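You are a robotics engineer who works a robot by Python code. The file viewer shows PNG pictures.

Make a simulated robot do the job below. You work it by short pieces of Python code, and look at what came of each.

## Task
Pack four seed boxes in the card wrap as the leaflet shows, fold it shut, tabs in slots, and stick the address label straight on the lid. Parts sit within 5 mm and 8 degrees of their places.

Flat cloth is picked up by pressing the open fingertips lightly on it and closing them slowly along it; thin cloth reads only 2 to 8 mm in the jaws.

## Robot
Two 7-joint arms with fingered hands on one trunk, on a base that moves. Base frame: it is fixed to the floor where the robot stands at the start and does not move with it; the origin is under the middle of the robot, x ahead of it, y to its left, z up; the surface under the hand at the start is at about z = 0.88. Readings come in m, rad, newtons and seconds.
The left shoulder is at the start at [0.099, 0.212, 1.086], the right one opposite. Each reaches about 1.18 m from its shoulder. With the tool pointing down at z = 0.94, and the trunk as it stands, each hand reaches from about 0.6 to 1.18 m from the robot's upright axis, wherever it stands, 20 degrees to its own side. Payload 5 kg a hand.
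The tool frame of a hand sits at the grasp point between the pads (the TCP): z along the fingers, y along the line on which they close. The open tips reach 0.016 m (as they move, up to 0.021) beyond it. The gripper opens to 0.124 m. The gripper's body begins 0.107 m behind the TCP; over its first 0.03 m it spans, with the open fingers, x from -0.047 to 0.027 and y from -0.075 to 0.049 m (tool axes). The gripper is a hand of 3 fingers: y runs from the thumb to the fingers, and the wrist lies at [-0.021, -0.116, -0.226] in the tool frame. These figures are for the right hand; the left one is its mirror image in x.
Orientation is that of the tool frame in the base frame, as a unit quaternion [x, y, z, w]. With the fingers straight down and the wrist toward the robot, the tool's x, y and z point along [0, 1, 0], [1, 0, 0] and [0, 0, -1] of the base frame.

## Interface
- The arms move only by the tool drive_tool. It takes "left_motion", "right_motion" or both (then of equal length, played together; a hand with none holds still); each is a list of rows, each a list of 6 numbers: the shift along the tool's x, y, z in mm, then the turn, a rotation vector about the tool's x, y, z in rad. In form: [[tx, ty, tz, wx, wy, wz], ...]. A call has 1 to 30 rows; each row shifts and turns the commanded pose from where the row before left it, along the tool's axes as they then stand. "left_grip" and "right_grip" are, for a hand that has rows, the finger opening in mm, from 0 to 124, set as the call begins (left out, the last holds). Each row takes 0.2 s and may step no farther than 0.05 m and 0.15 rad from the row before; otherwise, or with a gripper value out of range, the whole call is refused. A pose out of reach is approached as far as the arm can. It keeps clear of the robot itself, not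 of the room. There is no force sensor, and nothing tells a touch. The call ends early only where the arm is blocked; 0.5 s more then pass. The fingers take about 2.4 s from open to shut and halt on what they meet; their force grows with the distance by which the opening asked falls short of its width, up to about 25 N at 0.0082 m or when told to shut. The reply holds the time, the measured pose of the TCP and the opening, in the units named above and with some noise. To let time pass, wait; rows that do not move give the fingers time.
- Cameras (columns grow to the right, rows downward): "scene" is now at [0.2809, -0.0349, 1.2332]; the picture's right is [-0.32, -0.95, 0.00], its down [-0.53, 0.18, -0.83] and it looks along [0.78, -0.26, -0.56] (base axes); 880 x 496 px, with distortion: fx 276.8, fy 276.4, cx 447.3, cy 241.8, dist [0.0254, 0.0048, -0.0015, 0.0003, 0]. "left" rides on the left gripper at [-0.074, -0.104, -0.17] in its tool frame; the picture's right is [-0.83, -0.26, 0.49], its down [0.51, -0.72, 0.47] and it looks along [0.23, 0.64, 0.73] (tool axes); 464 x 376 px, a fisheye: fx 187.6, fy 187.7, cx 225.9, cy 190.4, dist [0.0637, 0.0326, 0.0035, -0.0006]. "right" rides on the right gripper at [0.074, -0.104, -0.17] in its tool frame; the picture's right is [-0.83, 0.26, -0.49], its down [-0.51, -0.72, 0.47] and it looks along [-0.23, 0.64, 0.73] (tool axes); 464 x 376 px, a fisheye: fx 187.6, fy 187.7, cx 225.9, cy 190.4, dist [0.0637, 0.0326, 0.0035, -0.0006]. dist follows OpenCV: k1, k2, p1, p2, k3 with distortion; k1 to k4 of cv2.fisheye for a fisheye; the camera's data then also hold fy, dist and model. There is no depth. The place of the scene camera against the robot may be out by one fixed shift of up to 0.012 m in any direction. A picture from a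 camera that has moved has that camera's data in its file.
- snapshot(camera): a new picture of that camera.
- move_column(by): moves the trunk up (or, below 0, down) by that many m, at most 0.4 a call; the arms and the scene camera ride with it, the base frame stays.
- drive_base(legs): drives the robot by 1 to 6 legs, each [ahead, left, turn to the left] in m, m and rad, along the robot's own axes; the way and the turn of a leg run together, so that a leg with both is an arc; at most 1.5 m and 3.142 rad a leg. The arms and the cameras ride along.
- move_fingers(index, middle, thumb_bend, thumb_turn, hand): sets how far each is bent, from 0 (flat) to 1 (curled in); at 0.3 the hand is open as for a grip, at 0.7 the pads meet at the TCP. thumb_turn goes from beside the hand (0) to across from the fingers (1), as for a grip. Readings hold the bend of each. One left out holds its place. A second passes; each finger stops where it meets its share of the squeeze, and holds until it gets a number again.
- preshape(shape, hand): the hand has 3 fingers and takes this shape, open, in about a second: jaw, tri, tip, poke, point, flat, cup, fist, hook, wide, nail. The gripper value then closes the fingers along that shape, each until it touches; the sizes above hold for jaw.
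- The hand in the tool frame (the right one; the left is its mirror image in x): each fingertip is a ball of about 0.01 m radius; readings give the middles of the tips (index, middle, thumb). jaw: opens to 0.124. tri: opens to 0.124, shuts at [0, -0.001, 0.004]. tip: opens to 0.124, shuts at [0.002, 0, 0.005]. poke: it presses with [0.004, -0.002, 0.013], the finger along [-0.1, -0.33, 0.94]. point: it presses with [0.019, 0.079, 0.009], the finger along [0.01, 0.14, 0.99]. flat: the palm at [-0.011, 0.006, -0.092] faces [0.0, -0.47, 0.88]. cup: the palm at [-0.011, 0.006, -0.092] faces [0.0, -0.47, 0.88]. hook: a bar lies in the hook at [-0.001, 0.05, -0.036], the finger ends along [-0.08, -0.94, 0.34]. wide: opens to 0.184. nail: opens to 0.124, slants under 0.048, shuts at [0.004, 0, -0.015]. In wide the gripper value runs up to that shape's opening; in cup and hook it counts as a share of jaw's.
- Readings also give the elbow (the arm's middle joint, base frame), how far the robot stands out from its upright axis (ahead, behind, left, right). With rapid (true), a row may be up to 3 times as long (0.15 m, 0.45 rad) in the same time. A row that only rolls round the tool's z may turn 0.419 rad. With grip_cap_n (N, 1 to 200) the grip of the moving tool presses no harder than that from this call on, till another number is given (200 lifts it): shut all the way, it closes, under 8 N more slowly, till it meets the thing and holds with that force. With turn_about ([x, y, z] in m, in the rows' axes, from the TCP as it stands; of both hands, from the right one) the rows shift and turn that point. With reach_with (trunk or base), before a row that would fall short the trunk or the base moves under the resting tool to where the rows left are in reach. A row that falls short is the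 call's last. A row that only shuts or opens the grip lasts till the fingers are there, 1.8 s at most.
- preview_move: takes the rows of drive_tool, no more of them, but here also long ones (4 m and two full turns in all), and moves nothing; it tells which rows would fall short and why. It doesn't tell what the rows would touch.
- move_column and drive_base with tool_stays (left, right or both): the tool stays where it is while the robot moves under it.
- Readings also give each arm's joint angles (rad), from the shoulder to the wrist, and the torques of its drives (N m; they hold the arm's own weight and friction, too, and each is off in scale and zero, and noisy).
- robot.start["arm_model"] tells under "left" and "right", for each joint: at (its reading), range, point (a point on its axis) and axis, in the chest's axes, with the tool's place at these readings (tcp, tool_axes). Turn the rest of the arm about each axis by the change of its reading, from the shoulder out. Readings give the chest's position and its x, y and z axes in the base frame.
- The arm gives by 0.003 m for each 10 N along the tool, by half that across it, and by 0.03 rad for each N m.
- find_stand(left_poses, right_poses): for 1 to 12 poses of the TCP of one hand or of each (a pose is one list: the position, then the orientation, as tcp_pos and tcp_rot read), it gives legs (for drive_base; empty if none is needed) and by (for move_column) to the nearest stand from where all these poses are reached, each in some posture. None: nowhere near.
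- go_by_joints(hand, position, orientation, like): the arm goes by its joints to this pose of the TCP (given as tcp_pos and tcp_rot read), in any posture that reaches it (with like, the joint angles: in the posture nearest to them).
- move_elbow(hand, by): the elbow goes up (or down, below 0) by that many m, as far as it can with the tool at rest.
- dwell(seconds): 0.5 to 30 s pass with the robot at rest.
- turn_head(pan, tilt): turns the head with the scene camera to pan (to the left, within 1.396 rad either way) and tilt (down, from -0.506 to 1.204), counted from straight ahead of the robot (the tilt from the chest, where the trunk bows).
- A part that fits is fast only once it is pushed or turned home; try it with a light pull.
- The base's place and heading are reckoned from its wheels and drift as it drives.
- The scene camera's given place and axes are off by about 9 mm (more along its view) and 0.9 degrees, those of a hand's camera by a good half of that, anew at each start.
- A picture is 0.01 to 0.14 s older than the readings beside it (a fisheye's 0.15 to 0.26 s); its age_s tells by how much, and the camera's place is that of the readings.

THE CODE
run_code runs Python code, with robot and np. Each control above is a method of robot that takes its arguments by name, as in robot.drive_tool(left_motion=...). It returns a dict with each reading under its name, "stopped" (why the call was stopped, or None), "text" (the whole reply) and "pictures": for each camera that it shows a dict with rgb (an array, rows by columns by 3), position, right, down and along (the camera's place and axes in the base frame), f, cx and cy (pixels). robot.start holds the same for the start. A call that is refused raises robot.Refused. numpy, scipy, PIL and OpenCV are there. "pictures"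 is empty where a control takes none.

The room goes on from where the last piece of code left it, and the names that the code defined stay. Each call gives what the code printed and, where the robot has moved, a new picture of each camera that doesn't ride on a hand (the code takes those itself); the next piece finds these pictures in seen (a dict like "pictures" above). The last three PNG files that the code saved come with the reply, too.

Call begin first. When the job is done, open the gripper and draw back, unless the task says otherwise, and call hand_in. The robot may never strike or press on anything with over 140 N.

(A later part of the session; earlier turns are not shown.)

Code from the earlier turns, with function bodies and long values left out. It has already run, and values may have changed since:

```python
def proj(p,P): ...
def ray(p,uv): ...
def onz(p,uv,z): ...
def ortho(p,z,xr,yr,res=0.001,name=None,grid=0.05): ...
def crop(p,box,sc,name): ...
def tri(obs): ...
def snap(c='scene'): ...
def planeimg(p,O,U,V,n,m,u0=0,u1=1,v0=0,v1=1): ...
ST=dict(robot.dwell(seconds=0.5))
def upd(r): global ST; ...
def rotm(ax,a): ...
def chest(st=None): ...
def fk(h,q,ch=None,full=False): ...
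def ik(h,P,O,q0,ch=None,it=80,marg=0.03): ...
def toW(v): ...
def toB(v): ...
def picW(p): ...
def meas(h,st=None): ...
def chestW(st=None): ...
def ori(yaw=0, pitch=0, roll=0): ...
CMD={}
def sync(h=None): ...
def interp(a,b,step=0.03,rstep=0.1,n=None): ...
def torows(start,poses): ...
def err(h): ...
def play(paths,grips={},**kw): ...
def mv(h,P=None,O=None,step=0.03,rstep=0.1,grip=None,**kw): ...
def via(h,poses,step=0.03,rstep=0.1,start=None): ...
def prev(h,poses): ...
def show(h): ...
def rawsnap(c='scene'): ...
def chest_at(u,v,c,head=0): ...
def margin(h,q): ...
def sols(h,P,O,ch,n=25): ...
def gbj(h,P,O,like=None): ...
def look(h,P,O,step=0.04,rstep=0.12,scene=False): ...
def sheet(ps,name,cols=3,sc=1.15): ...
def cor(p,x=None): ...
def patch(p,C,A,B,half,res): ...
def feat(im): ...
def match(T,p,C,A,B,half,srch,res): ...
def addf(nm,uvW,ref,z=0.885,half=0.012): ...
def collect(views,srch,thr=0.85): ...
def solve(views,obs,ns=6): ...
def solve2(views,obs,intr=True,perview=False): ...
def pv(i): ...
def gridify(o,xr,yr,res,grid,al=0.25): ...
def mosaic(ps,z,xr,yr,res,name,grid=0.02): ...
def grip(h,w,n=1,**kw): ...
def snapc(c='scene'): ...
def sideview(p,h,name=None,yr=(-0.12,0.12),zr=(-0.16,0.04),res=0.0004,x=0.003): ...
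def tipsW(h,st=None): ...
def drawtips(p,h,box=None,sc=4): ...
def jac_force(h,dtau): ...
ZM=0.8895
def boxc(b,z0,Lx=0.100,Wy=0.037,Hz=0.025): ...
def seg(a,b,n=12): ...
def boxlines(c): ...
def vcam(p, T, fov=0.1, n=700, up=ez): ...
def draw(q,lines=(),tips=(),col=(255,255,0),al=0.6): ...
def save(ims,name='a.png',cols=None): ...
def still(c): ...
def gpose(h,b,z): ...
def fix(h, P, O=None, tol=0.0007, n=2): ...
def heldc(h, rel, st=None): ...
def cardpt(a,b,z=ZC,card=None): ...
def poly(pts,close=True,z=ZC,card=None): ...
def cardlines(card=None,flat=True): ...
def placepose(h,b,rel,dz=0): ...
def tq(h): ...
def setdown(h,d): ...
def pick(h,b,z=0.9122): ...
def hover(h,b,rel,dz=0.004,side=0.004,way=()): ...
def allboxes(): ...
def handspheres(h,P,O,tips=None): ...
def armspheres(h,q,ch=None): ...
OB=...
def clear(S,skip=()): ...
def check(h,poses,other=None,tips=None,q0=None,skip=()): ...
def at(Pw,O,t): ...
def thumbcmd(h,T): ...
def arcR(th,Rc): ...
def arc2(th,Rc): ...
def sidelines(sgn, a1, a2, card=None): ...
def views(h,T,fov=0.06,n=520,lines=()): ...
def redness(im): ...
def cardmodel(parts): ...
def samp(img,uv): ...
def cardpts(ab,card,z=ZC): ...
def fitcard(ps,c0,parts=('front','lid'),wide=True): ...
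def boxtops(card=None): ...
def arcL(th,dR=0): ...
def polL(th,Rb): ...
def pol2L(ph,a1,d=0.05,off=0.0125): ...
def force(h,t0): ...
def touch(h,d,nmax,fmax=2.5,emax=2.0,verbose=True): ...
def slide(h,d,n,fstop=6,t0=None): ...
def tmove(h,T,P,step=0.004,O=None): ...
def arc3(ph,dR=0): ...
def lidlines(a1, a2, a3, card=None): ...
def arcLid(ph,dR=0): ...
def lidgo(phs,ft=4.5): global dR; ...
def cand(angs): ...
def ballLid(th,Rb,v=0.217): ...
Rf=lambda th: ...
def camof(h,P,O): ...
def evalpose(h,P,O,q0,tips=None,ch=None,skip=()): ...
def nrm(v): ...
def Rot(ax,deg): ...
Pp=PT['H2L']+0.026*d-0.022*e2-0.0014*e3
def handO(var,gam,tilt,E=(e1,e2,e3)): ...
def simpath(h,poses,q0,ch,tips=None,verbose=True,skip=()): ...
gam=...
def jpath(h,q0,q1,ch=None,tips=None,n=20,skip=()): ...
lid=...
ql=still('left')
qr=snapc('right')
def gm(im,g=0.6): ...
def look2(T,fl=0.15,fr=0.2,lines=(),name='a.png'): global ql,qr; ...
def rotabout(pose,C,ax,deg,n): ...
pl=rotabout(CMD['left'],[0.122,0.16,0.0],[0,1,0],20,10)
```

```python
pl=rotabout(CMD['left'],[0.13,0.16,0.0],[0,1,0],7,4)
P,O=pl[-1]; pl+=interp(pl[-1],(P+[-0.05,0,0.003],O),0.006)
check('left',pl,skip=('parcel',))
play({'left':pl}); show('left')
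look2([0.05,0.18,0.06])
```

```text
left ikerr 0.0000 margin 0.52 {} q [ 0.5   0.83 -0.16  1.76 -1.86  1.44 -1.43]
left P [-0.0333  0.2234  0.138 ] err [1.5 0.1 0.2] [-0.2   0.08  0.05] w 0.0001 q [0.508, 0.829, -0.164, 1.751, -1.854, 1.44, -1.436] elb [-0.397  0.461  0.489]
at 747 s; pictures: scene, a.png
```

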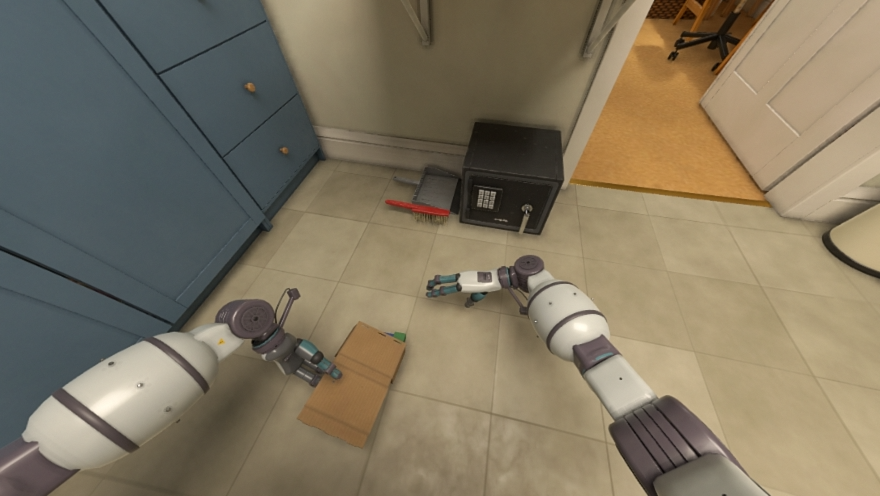

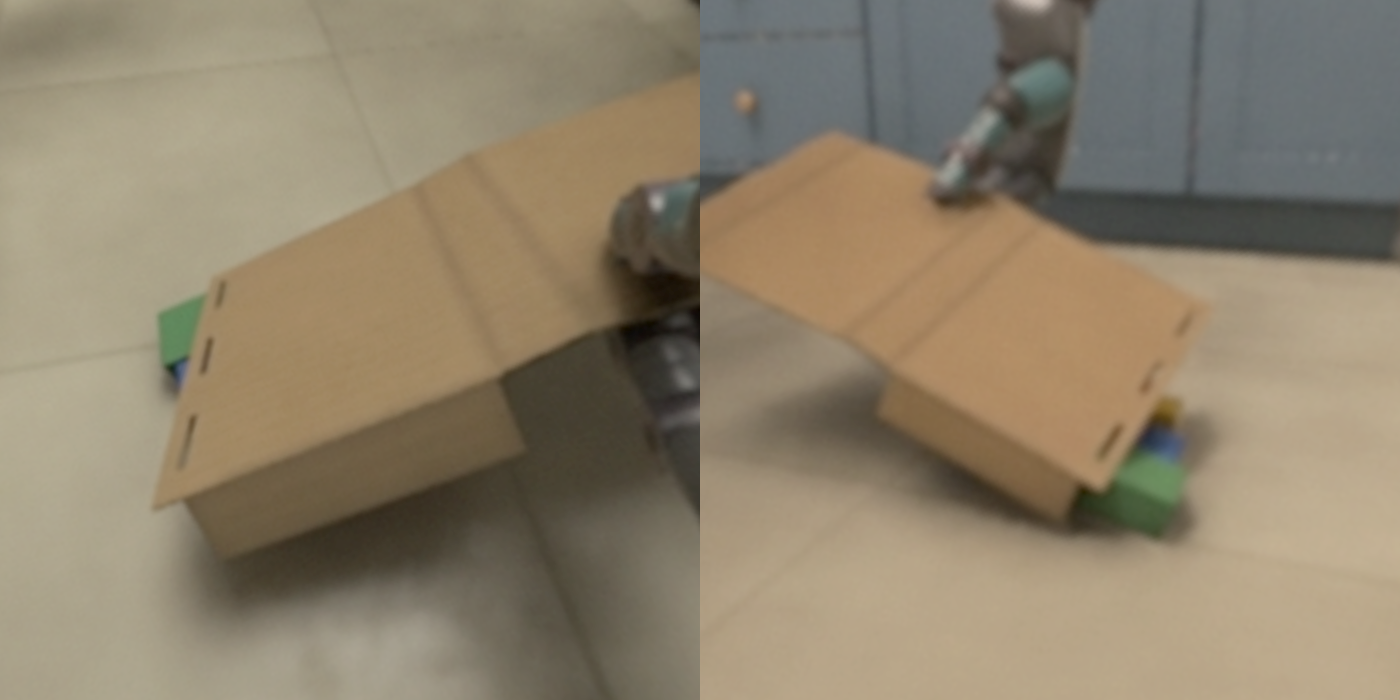

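```python
P,O=rotabout(CMD['left'],[0.08,0.16,0.0],[0,1,0],-5,1)[-1]
pl=interp(CMD['left'],(P+[-0.06,0,0.002],O),0.006)
check('left',pl,skip=('parcel',))
play({'left':pl}); show('left')
look2([0.02,0.18,0.05])
```

```text
left ikerr 0.0001 margin 0.58 {} q [ 0.26  0.84 -0.07  1.87 -1.89  1.27 -1.5 ]
left P [-0.1062  0.2234  0.1291] err [ 0.2  0.2 -0.2] [-0.04  0.14  0.11] w 0.0001 q [0.265, 0.848, -0.068, 1.866, -1.887, 1.272, -1.497] elb [-0.466  0.472  0.525]
at 750 s; pictures: scene, a.png
```

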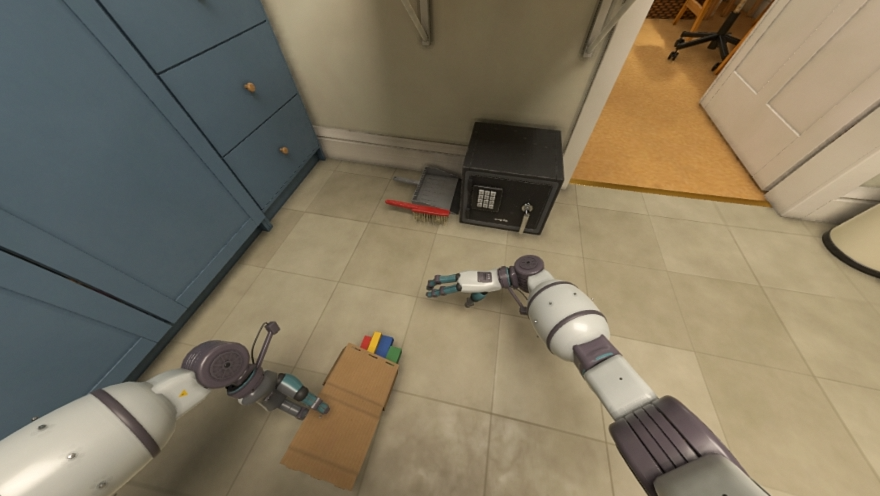

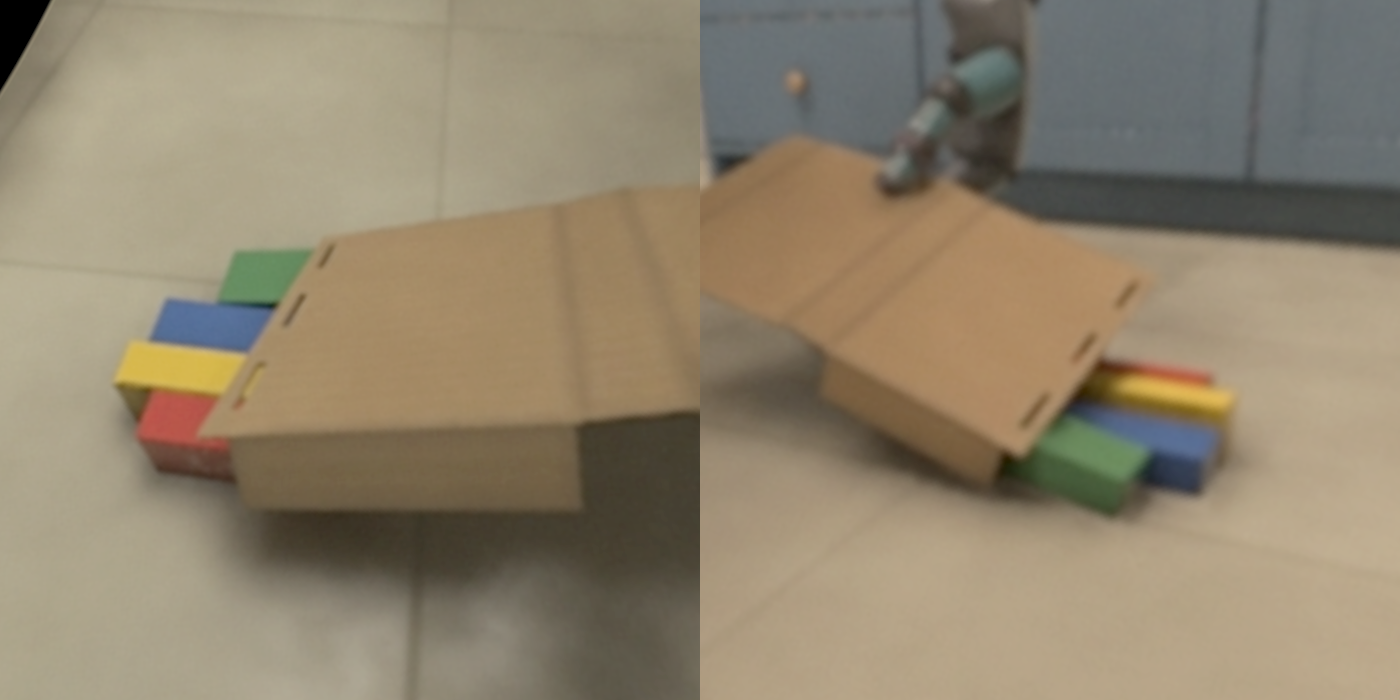

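```python
P,O=CMD['left']
pl=interp(CMD['left'],(P+[-0.03,0,0.02],O),0.005)
play({'left':pl}); show('left')
look2([0.0,0.18,0.05])
```

```text
left P [-0.1364  0.2233  0.1483] err [-0.1  0.  -1. ] [ 0.04  0.19 -0.06] w 0.0001 q [0.157, 0.878, -0.012, 1.943, -1.876, 1.244, -1.48] elb [-0.49   0.482  0.552]
at 753 s; pictures: scene, a.png
```

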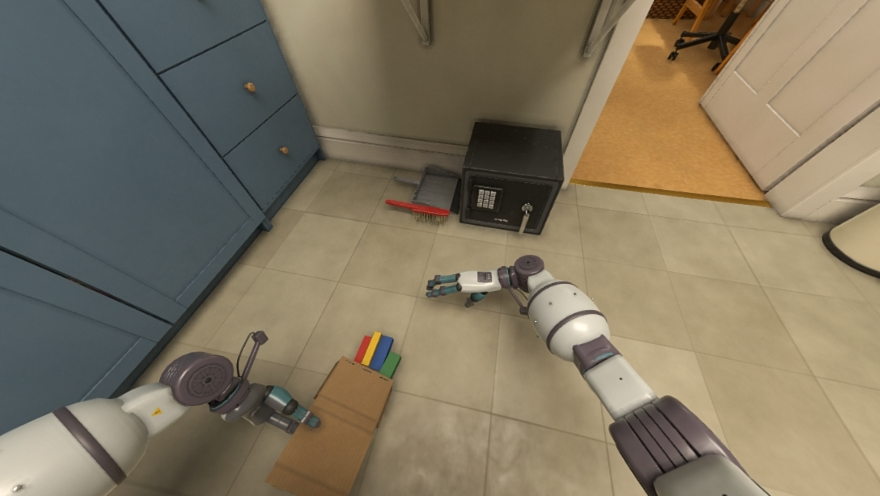

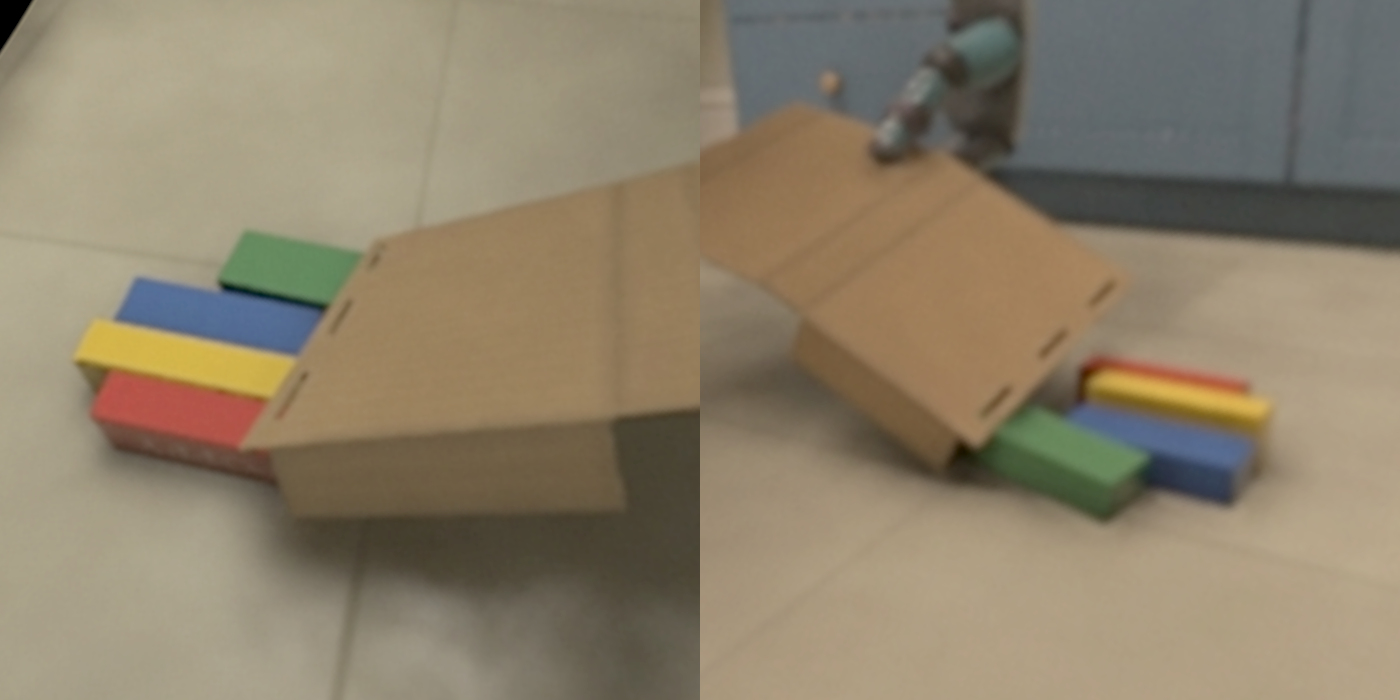

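```python
P,O=CMD['left']
pl=interp(CMD['left'],(P+[-0.038,0.005,0.008],O),0.005)
play({'left':pl}); show('left')
look2([-0.02,0.18,0.05])
```

```text
left P [-0.1738  0.2281  0.1583] err [ 0.5 -0.1  1. ] [ 0.02  0.22 -0.21] w 0.0001 q [0.033, 0.88, 0.054, 1.986, -1.874, 1.206, -1.506] elb [-0.517  0.486  0.576]
at 755 s; pictures: scene, a.png
```

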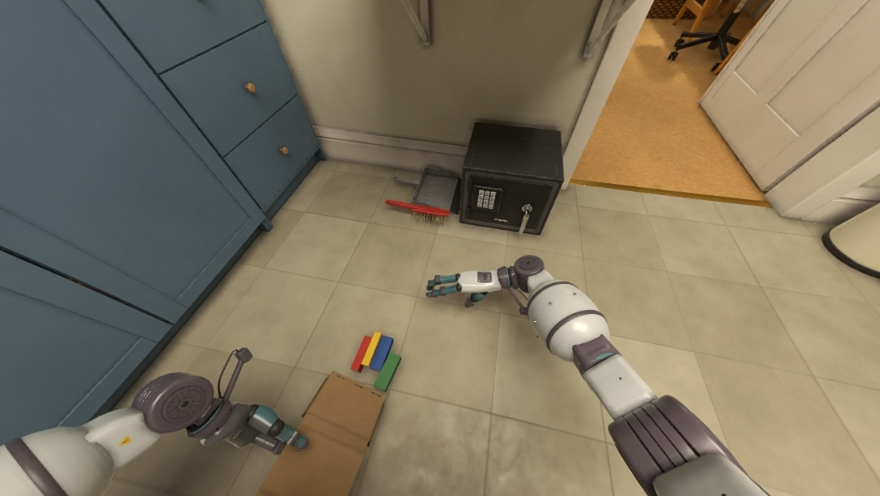

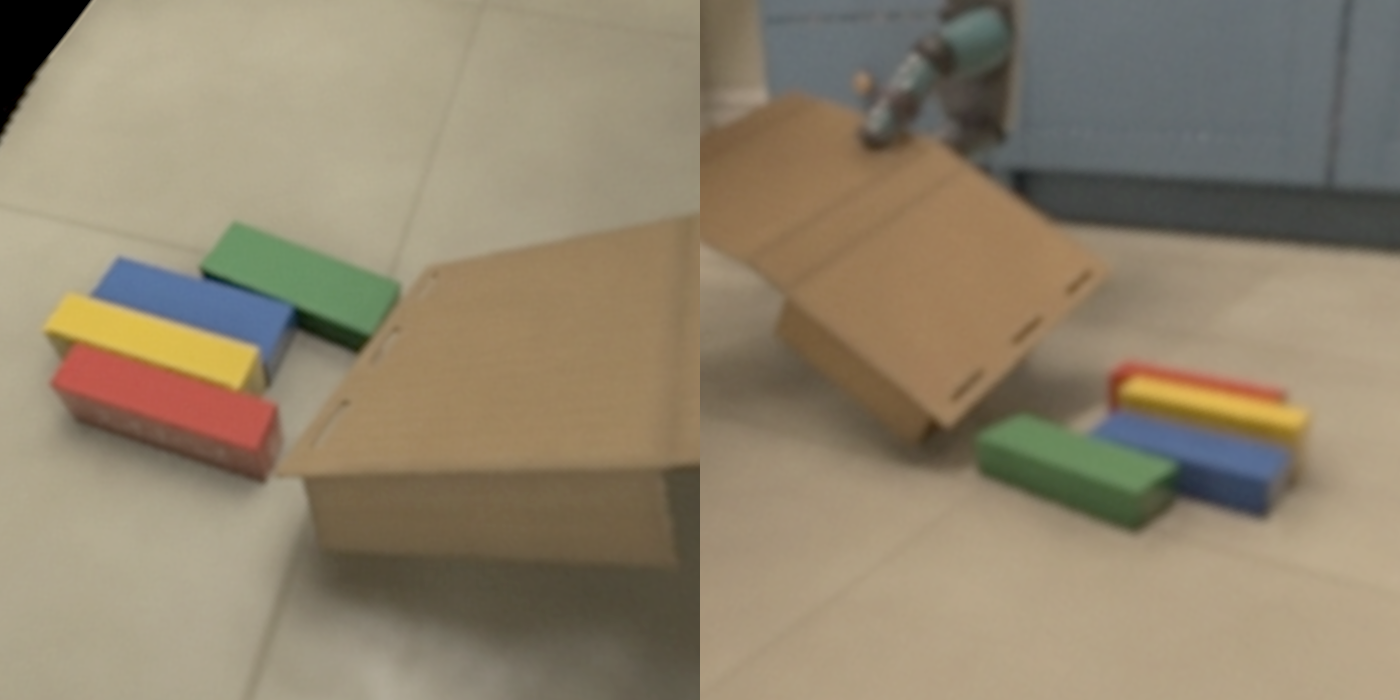

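```python
OB['parcel']=((-0.02,0.09,0),(0.135,0.235,0.04))
print(chestW())
tipsC=ST['left_fingertips']
# final pose on the table: lid rises 17 deg toward +u
def finalO(yaw,pitch,lidang=10): return Rot([0,0,1],yaw)@Rot([0,1,0],-lidang)@ori(-90,pitch)
OBk=dict(OB); OB.pop('knees')
for (bu,bv) in ((-0.30,0.05),(-0.30,-0.05),(-0.36,0.0)):
  for c in (0.0,0.1):
    chT=chest_at(bu,bv,c)
    for yaw in (0,20):
        Pf=np.array([0.635,0.205,ZM+0.055]); O=finalO(yaw,70)
        ss=sols('left',Pf,O,chT,16)
        out=[(round(m,2),round(min(clear(armspheres('left',q,chT)).values()),3),np.round(q,1).tolist()) for m,q,el in ss if q[5]>0]
        out=[o for o in out if o[1]>0.02]
        print(bu,bv,c,yaw,'hand %.3f'%min(clear(handspheres('left',Pf,O,tipsC)).values()),[(float(a),float(b),c_) for a,b,c_ in out[:2]])
OB=OBk
```

```text
(array([-0.34135446, -0.09992533,  0.8297    ]), array([[ 0.6740688 ,  0.00299011,  0.73865921],
       [-0.00203903,  0.99998203, -0.00217579],
       [-0.7386    ,  0.        ,  0.6741    ]]))
-0.3 0.05 0.0 0 hand 0.015 [(0.43, 0.026, [1.9, 0.5, -1.2, 0.6, -0.1, 1.6, 1.3]), (0.43, 0.028, [1.9, 0.5, -1.3, 0.6, 0.0, 1.6, 1.3])]
-0.3 0.05 0.0 20 hand -0.012 [(0.99, 0.03, [1.6, 0.6, -0.8, 1.1, -0.4, 1.0, 1.4]), (0.97, 0.03, [1.6, 0.6, -0.7, 1.1, -0.4, 1.0, 1.4])]
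-0.3 0.05 0.1 0 hand 0.015 []
-0.3 0.05 0.1 20 hand -0.012 [(0.89, 0.03, [1.6, 0.6, -1.2, 0.9, 0.1, 1.1, 1.0]), (0.21, 0.03, [2.1, 0.6, -2.4, 0.9, 1.1, 1.4, 0.6])]
-0.3 -0.05 0.0 0 hand 0.015 []
-0.3 -0.05 0.0 20 hand -0.012 [(0.84, 0.028, [1.8, 0.8, -1.1, 1.0, 0.0, 1.2, 1.2]), (0.83, 0.03, [1.8, 0.8, -1.2, 1.0, 0.1, 1.2, 1.2])]
-0.3 -0.05 0.1 0 hand 0.015 []
-0.3 -0.05 0.1 20 hand -0.012 [(0.69, 0.022, [1.6, 0.7, -1.1, 0.8, 0.0, 1.3, 1.1]), (0.04, 0.03, [-1.1, 2.5, 0.8, 0.8, 1.0, 1.5, 0.8])]
-0.36 0.0 0.0 0 hand 0.015 []
-0.36 0.0 0.0 20 hand -0.012 [(0.7, 0.026, [1.9, 0.6, -1.3, 0.7, 0.1, 1.2, 1.1]), (0.03, 0.03, [-1.0, 2.5, 1.2, 0.7, 0.7, 1.3, 1.0])]
-0.36 0.0 0.1 0 hand 0.015 []
-0.36 0.0 0.1 20 hand -0.012 []
at 755 s; pictures: none, as the robot has not moved
```

```python
pr=via('right',[([0.2,-0.2,0.3],ori(60,20)),([0.1,-0.4,0.5],ori(10,5))],0.04,0.12)
check('right',pr); play({'right':pr}); show('right')
ch=chestW()
P0,O0_=CMD['left']
A1=(np.array([-0.10,0.23,0.33]),O0_)
q1=check('left',via('left',[A1]))
Pc=np.array([0.10,0.18,0.45]); Oc=finalO(20,62)
qc,e=ik('left',Pc,Oc,[1.0,0.9,-0.8,1.7,-0.2,1.3,1.0],ch); print(qc.round(2),e)
flip=[fk('left',q1+(qc-q1)*t,ch) for t in np.linspace(0,1,41)[1:]]
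for P,O in flip[::5]: print(P.round(3),'z',O[:,2].round(2),'y',O[:,1].round(2))
jpath('left',q1,qc)
```

```text
right ikerr 0.0099 margin 0.00 {} q [ 0.62  1.32  0.    2.51  0.76 -1.11  0.82]
right P [ 0.1101 -0.388   0.4872] err [ 10.1  12.  -12.8] [ 0.52 -0.99  3.37] w 0.1204 q [0.649, 1.143, 0.007, 2.512, 0.731, -1.182, 0.654] elb [-0.331 -0.745  0.61 ]
left ikerr 0.0000 margin 0.27 {} q [-0.02  1.03  0.36  2.24 -1.67  1.39 -1.28]
[ 0.64  1.34 -0.45  1.9   0.13  0.98  0.64] 9.830903017439984e-07
[-0.096  0.221  0.333] z [-0.1  -0.92 -0.37] y [-0.19  0.39 -0.9 ]
[-0.074  0.186  0.351] z [ 0.06 -0.97 -0.22] y [-0.45  0.17 -0.88]
[-0.051  0.161  0.37 ] z [ 0.22 -0.97 -0.14] y [-0.68 -0.05 -0.73]
[-0.027  0.147  0.387] z [ 0.37 -0.92 -0.12] y [-0.84 -0.27 -0.48]
[-0.003  0.141  0.402] z [ 0.47 -0.87 -0.17] y [-0.88 -0.45 -0.15]
[0.022 0.142 0.415] z [ 0.51 -0.82 -0.26] y [-0.8  -0.57  0.21]
[0.048 0.149 0.427] z [ 0.5  -0.79 -0.36] y [-0.58 -0.62  0.53]
[0.076 0.163 0.44 ] z [ 0.44 -0.78 -0.44] y [-0.27 -0.58  0.77]
{'counter': 0.116, 'cab': 0.024}
at 759 s; pictures: scene
```

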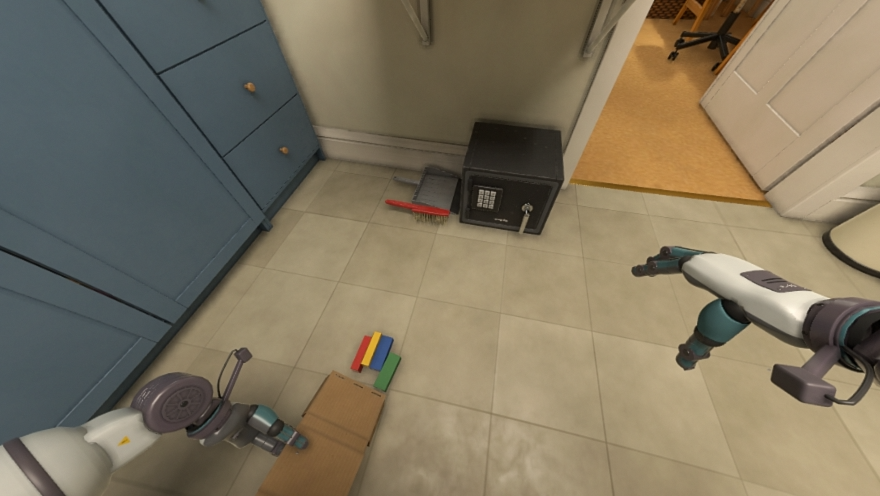

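```python
sync('right'); mv('right',CMD['right'][0]+[0.06,0,0.03])
play({'left':via('left',[(P0+[0,0,0.05],O0_),A1],0.015)})
fl=[(P+np.array([0,-0.05,0])*min(1,(k+1)/12),O) for k,(P,O) in enumerate(flip)]
check('left',fl)
play({'left':fl[:20]}); show('left')
ql=still('left'); qr=snapc('right'); Tt=meas('left')[0]
save([gm(draw(vcam(ql,Tt,0.2,700)),0.7),gm(draw(vcam(qr,Tt,0.25,700)),0.7)],'a.png')
```

```text
left ikerr 0.0000 margin 0.28 {} q [ 0.5   1.   -0.09  1.97 -0.35  0.92  1.05]
left P [-0.007   0.0901  0.3983] err [ 0.8 -1.2 -0.7] [-0.12  0.11  0.17] w 0.0001 q [0.391, 0.923, -0.003, 2.124, -1.009, 1.3, -0.087] elb [-0.419  0.494  0.538]
at 768 s; pictures: scene, a.png
```

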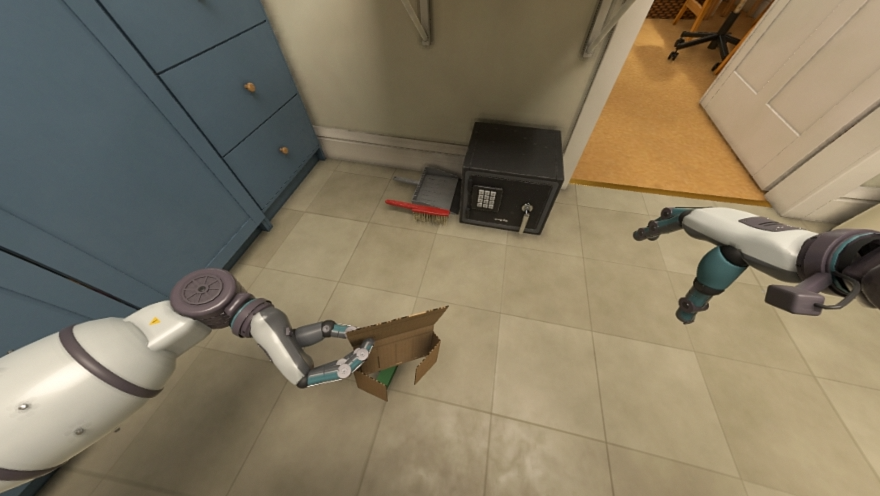

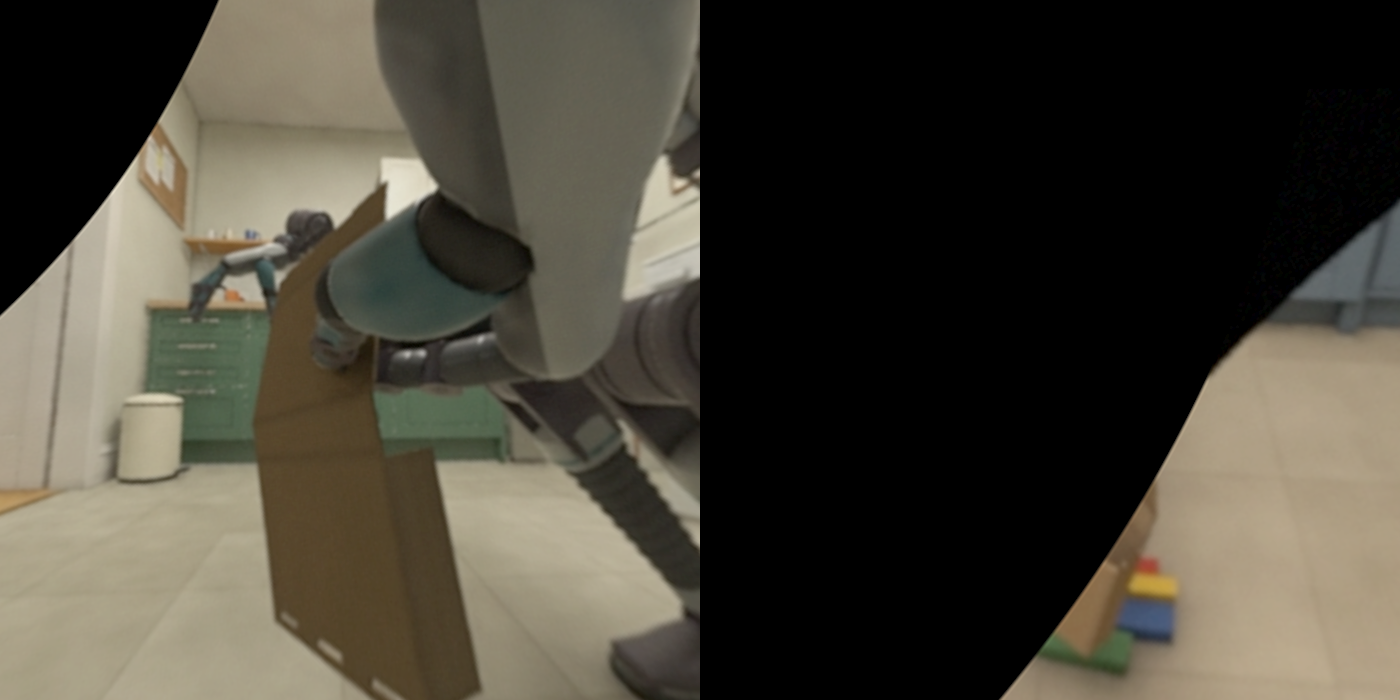

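```python
play({'left':fl[20:]}); show('left')
ql=still('left'); qs=snapc(); Tt=meas('left')[0]
vl=vcam(ql,Tt+[-0.02,-0.07,-0.04],0.22,700); vs=vcam(qs,Tt+[-0.02,-0.07,-0.04],0.2,700)
save([gm(draw(vl,[],['left']),0.7),gm(draw(vs,[],['left']),0.8)],'a.png')
```

```text
left P [0.0996 0.1278 0.4476] err [-0.4 -2.2 -2.4] [-0.38  0.01 -0.13] w 0.0001 q [0.51, 0.995, -0.105, 1.963, -0.351, 0.916, 1.049] elb [-0.378  0.512  0.552]
at 773 s; pictures: scene, a.png
```

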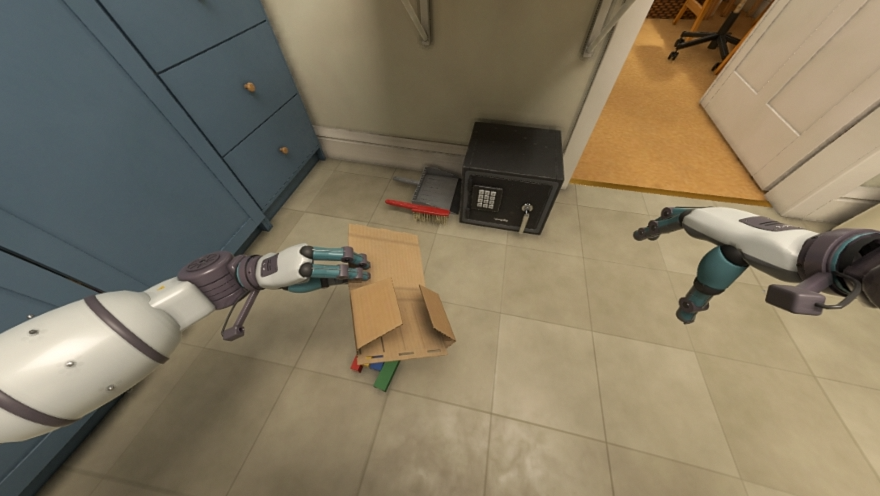

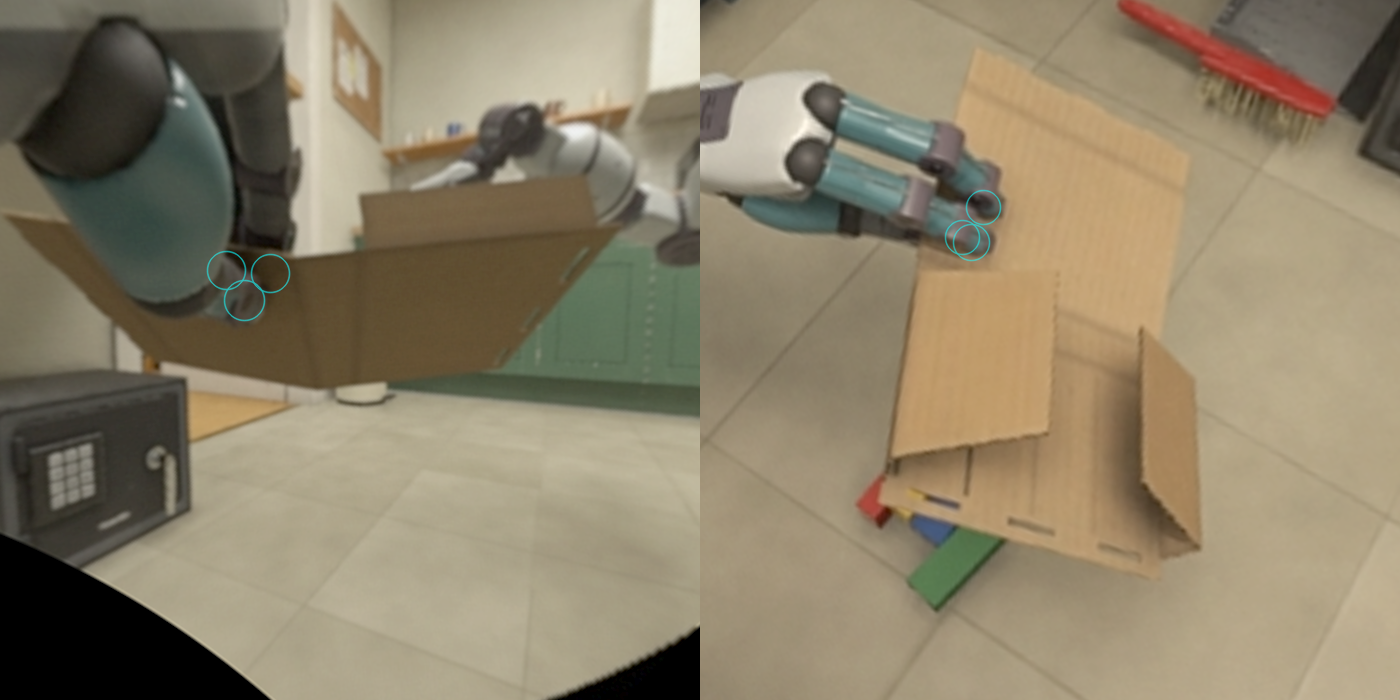

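```python
pts={'FL':[(vl,(622,226)),(vs,(178,500))],'FR':[(vl,(505,366)),(vs,(457,578))],'TL':[(vl,(5,215)),(vs,(277,48))],'TR':[(vl,(140,345)),(vs,(488,155))]}
P,O=meas('left'); CT={}
for k,o in pts.items():
    X,e=tri(o); CT[k]=O.T@(X-P); print(k,X.round(3),e,CT[k].round(3))
print(np.linalg.norm(CT['FL']-CT['FR']),np.linalg.norm(CT['TL']-CT['TR']))
Of=finalO(0,62,10); Pf=np.array([0.635,0.205,ZM+0.07])
for k in CT: print(k,(Pf+Of@CT[k]).round(3))
```

```text
FL [-0.059  0.064  0.469] [0.0015, 0.0015] [-0.164  0.048 -0.019]
FR [ 0.001 -0.058  0.39 ] [0.0027, 0.0027] [-0.164  0.04   0.139]
TL [0.195 0.184 0.475] [0.0001, 0.0001] [ 0.112 -0.002 -0.022]
TR [0.256 0.068 0.402] [0.0065, 0.0065] [ 0.116 -0.008  0.129]
0.15806200670611487 0.150623178013338
FL [0.465 0.199 0.981]
FR [0.479 0.064 0.901]
TL [0.744 0.225 0.987]
TR [0.761 0.095 0.914]
at 773 s; pictures: none, as the robot has not moved
```

```python
def col(by):
    r=upd(robot.move_column(by=by)); sync('left'); sync('right')
    print('col',r['stopped'],r['trunk travel left (down, up)'],chestW()[0].round(3),meas('left')[0].round(3),meas('right')[0].round(3))
col(0.21); col(0.214)
upd(robot.turn_head(pan=0.15,tilt=0.75))
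show('left'); show('right')
```

```text
col None [-0.212, 0.352] [-0.4   -0.099  1.034] [0.101 0.129 0.658] [ 0.169 -0.387  0.725]
col None [-0.426, 0.138] [-0.443 -0.098  1.241] [0.098 0.129 0.871] [ 0.168 -0.387  0.939]
left P [0.0998 0.1286 0.8719] err [ 1.4 -0.9  0.9] [-0.15 -0.05 -0.01] w 0.0001 q [0.593, 1.08, -0.504, 1.784, -0.176, 0.892, 0.97] elb [-0.366  0.529  0.999]
right P [ 0.1696 -0.3878  0.9397] err [ 1.3 -0.8  0.9] [-0.   -0.01  0.08] w 0.1204 q [0.894, 0.951, -0.33, 2.176, 0.817, -1.328, 0.478] elb [-0.282 -0.69   0.981]
at 780 s; pictures: scene
```

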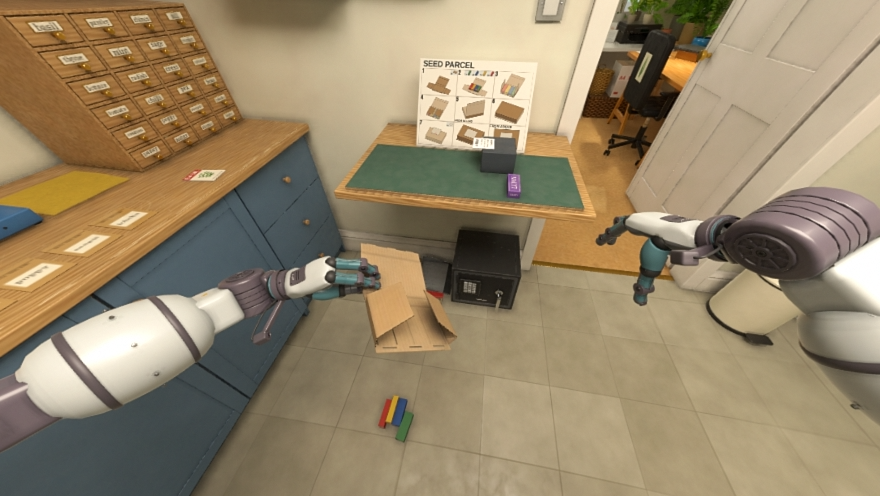

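```python
pl=via('left',[([0.12,0.10,1.10],CMD['left'][1]),([0.30,0.04,1.22],finalO(15,64,17))],0.025)
pr=via('right',[([0.2,-0.42,1.25],ori(10,20))],0.03)
check('left',pl); check('right',pr)
play({'left':pl,'right':pr}); show('left'); show('right')
print(ST['robot x, y, heading'],toW([*ST['robot x, y, heading'][:2],0]),ST['stands out'])
```

```text
left ikerr 0.0000 margin 0.48 {} q [ 1.5   0.86 -0.75  1.57 -0.44  0.85  1.58]
right ikerr 0.0000 margin 0.31 {} q [ 1.42  0.94 -0.25  2.12  1.01 -1.59  0.49]
left P [0.299  0.0413 1.2232] err [-1.   1.3  3.2] [-0.05  0.03 -0.08] w 0.0001 q [1.511, 0.862, -0.763, 1.562, -0.431, 0.855, 1.576] elb [-0.13   0.459  1.083]
right P [ 0.2004 -0.4206  1.2518] err [ 0.4 -0.6  1.8] [-0.   -0.22  0.12] w 0.1204 q [1.426, 0.942, -0.246, 2.119, 1.014, -1.587, 0.485] elb [-0.174 -0.691  1.091]
[-0.5105, 0.0321, -0.26] [-0.5022836  -0.09670492  0.        ] [0.829, 0.261, 0.654, 0.691]
at 785 s; pictures: scene
```

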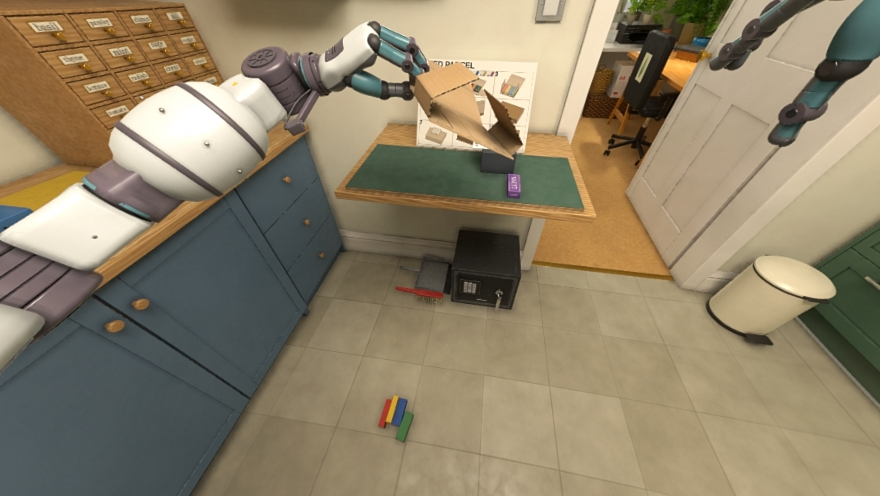

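```python
def drive(a,l,t=0,**kw):
    r=upd(robot.drive_base(legs=[[a,l,t]],**kw)); sync('left'); sync('right')
    x,y,hd=r['robot x, y, heading']; print('drive',r['stopped'],toW([x,y,0]).round(3),round(hd+0.253,3),meas('left')[0].round(3),meas('right')[0].round(3))
drive(0.21,0.12)
OB['knees']=((-0.5,-0.2,0),(-0.06,0.25,0.5))
qs=snapc()
matl=[np.array([[0.438,0.335,ZM],[0.744,0.332,ZM],[0.744,-0.386,ZM],[0.435,-0.384,ZM],[0.438,0.335,ZM]])]
save([draw(vcam(qs,[0.59,0.0,ZM],0.5,1200),matl)],'a.png')
```

```text
drive None [-0.291  0.024  0.   ] -0.001 [0.51  0.16  1.224] [ 0.409 -0.301  1.25 ]
at 787 s; pictures: scene, a.png
```

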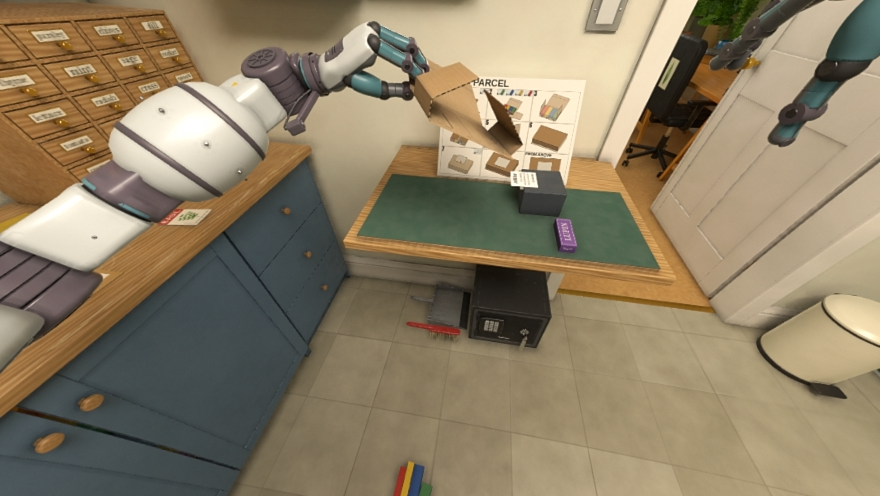

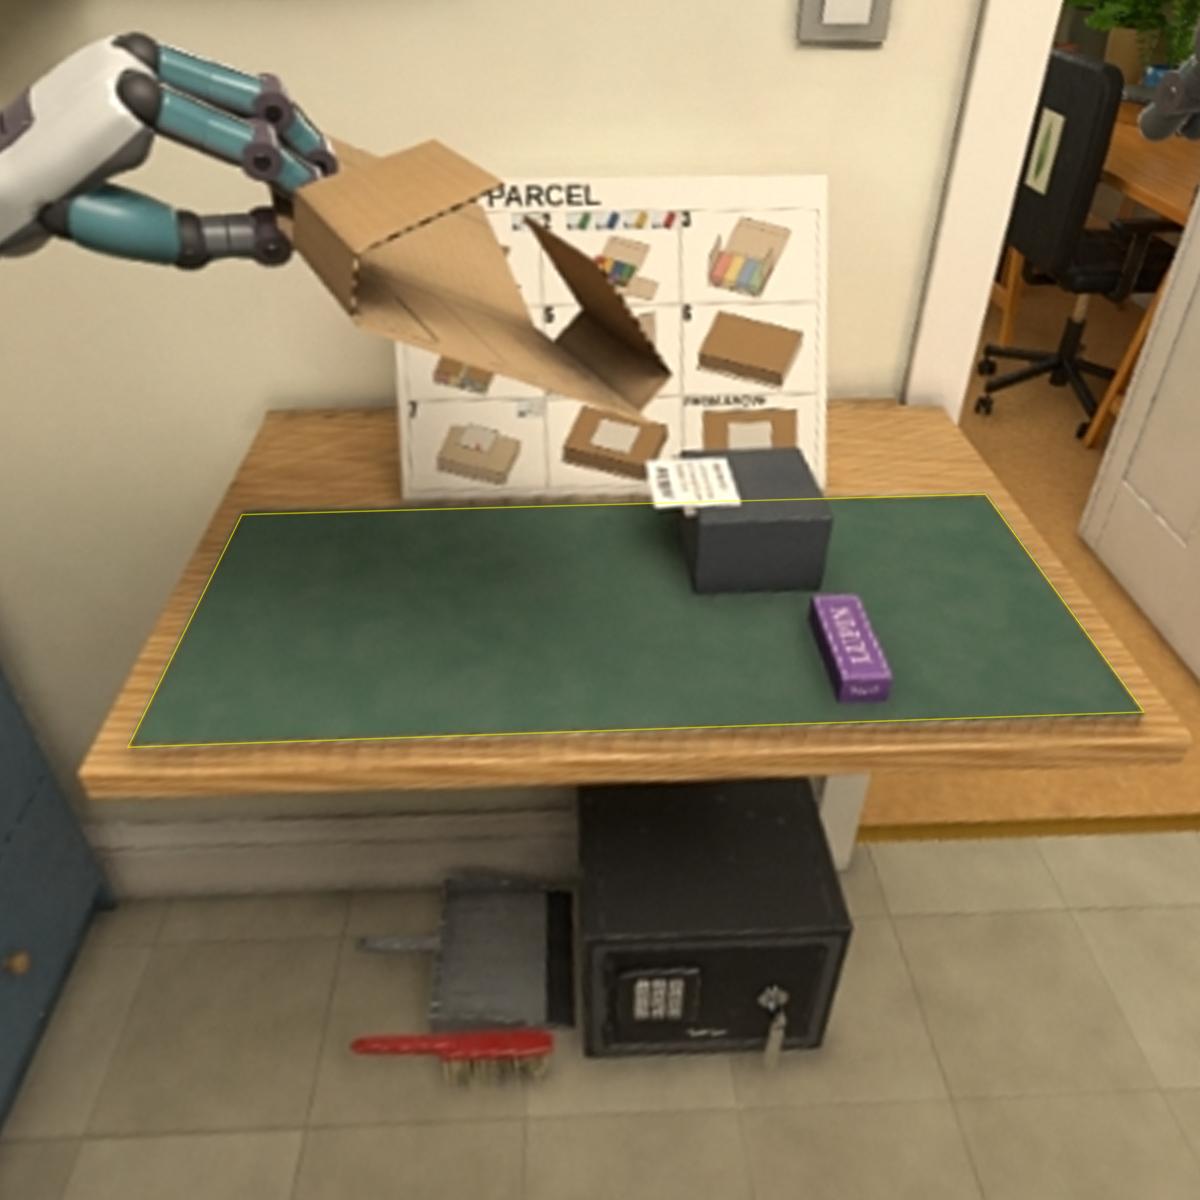

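```python
r=upd(robot.move_column(by=-0.12,tool_stays='both')); sync('left'); sync('right'); print(r['stopped'],chestW()[0],r['trunk travel left (down, up)'],toW(r['left_elbow']))
Of=finalO(0,66,17)
rel={k:Of@v for k,v in CT.items()}
for k in rel: print(k,rel[k].round(3))
Pf=np.array([0.46-0.5*(rel['FL'][0]+rel['FR'][0]),0.065-rel['FR'][1],ZM+0.003-rel['FR'][2]])
print(Pf)
pl=via('left',[(Pf+[-0.01,0,0.12],Of),(Pf+[0,0,0.04],Of)],0.02)
check('left',pl+[(Pf,Of),(Pf-[0,0,0.015],Of),(Pf+[0,0.05,-0.015],Of)])
print(prev('left',[pl[-1],(Pf,Of),(Pf+[0,0.05,-0.015],Of)]))
```

```text
None [-0.21338448  0.02353711  1.129     ] [-0.307, 0.257] [0.11360988 0.58929742 1.0224    ]
FL [-0.172 -0.002  0.001]
FR [-0.151 -0.143 -0.067]
TL [0.105 0.021 0.039]
TR [ 0.129 -0.114 -0.023]
[0.62122719 0.20824818 0.95965967]
left ikerr 0.0001 margin 0.29 {'table': 0.021, 'arm_table': 0.026, 'arm_counter': 0.037} q [ 1.77  0.52 -0.8   0.56 -0.43  1.72  1.27]
every row is in reach
left fingertips at the last pose, as now bent (base frame): [[0.657, 0.092, 0.946], [0.678, 0.084, 0.951], [0.67, 0.096, 0.933]]
at 790 s; pictures: scene
```

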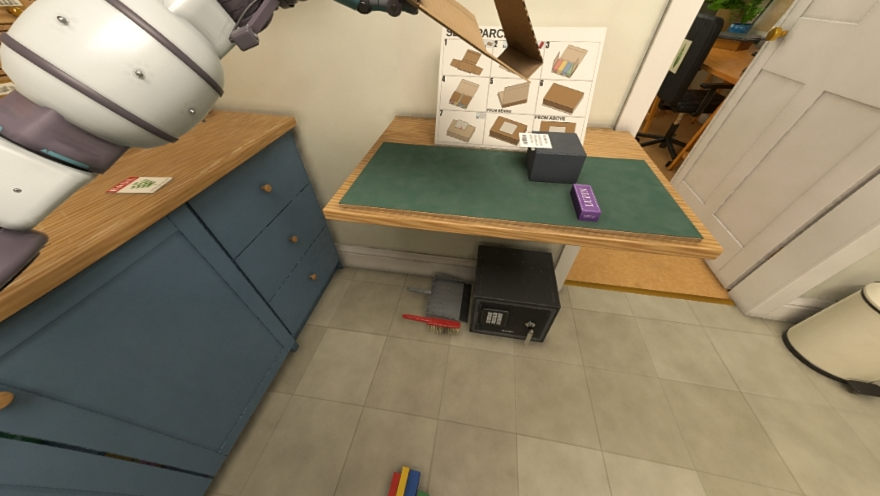

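```python
Of=Rot([1,0,0],22)@Rot([0,1,0],-18)@ori(-90,90)
rel={k:Of@v for k,v in CT.items()}
for k in rel: print(k,rel[k].round(3))
Pf=np.array([0.462-0.5*(rel['FL'][0]+rel['FR'][0]),0.065-rel['FR'][1],ZM+0.003-rel['FR'][2]])
print(Pf)
pl=via('left',[(Pf+[-0.01,0,0.12],Of),(Pf+[0,0,0.04],Of)],0.02)
check('left',pl+[(Pf,Of),(Pf-[0,0,0.012],Of),(Pf+[0,0.045,-0.012],Of)])
print(prev('left',[pl[-1],(Pf,Of),(Pf+[0,0.045,-0.012],Of)]))
```

```text
FL [-0.171  0.019  0.002]
FR [-0.168 -0.124 -0.064]
TL [0.107 0.008 0.038]
TR [ 0.113 -0.13  -0.022]
[0.63135874 0.18917459 0.95637812]
left ikerr 0.0141 margin 0.07 {'table': 0.014, 'arm_table': -0.001, 'arm_counter': 0.039} q [ 1.85  0.39 -0.75  0.34 -0.52  1.9   1.27]
left hand would fall short: row 3 (row 3: the arm is stretched; short by 0.044 m and 0.0 rad; the last pose is in reach with the trunk moved by -0.05 m; with reach_with the robot looks for a place from which the rows are in reach)
left fingertips at the last pose, as now bent (base frame): [[0.661, 0.067, 0.945], [0.681, 0.057, 0.951], [0.673, 0.069, 0.932]]
at 790 s; pictures: scene
```

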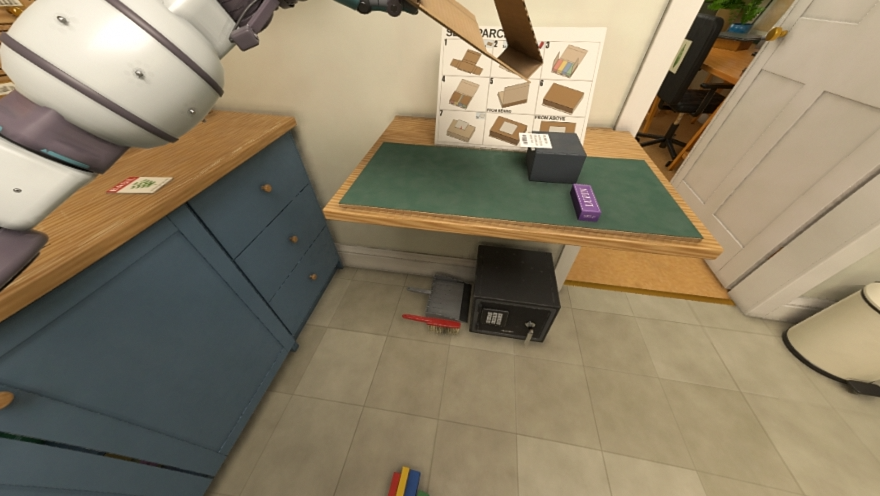

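```python
drive(0.04,0.02)
Of=Rot([0,0,1],2)@Rot([1,0,0],26)@Rot([0,1,0],-18)@ori(-90,90)
rel={k:Of@v for k,v in CT.items()}
Pf=np.array([0.462-0.5*(rel['FL'][0]+rel['FR'][0]),0.075-rel['FR'][1],ZM+0.003-rel['FR'][2]])
print(Pf)
pl=via('left',[(Pf+[-0.01,0,0.12],Of),(Pf+[0,0,0.04],Of)],0.02)
check('left',pl+[(Pf,Of),(Pf-[0,0,0.018],Of),(Pf+[0,0.045,-0.018],Of)])
print(prev('left',[pl[-1],(Pf,Of),(Pf+[0,0.045,-0.018],Of)]))
```

```text
drive None [-0.25   0.047  0.   ] -0.002 [0.549 0.18  1.224] [ 0.448 -0.282  1.252]
[0.62950506 0.2002093  0.9648845 ]
left ikerr 0.0002 margin 0.33 {'table': 0.027, 'arm_table': 0.033, 'arm_counter': 0.029} q [ 1.73  0.56 -0.83  0.74 -0.44  1.68  1.33]
every row is in reach
left fingertips at the last pose, as now bent (base frame): [[0.663, 0.077, 0.948], [0.683, 0.067, 0.953], [0.676, 0.08, 0.935]]
at 791 s; pictures: scene
```

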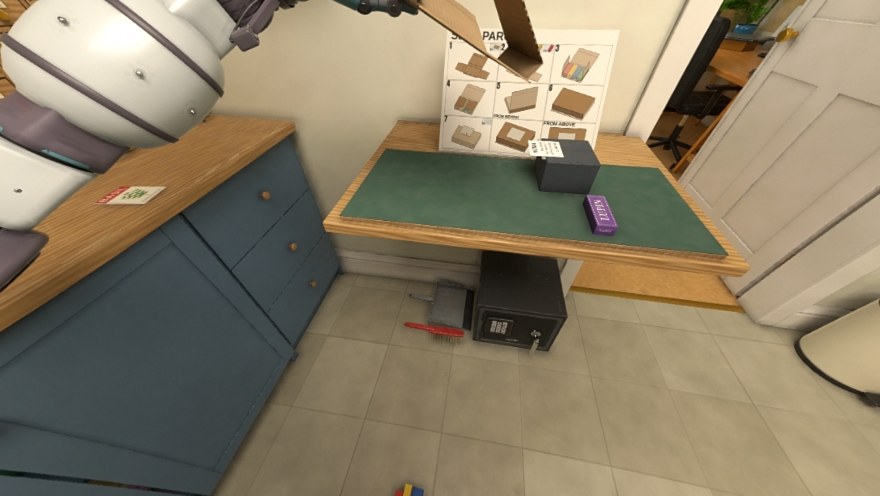

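```python
play({'left':pl[:len(pl)//2]}); print(toW(ST['left_elbow']).round(3))
play({'left':pl[len(pl)//2:]}); show('left')
ql=still('left'); qs=snapc(); P,O=meas('left')
cl=[np.array([P+O@CT[k] for k in ('FL','FR','TR','TL','FL')])]
save([draw(vcam(qs,[0.58,0.2,0.93],0.25,700),cl+matl),gm(draw(vcam(ql,[0.58,0.14,0.93],0.2,700),cl+matl),0.7)],'a.png')
```

```text
[0.212 0.533 0.993]
left P [0.6318 0.2007 1.0037] err [ 2.3  0.5 -1.2] [-0.1   0.1   0.06] w 0.0001 q [1.756, 0.562, -0.826, 0.88, -0.435, 1.555, 1.421] elb [0.237 0.488 0.97 ]
at 795 s; pictures: scene, a.png
```

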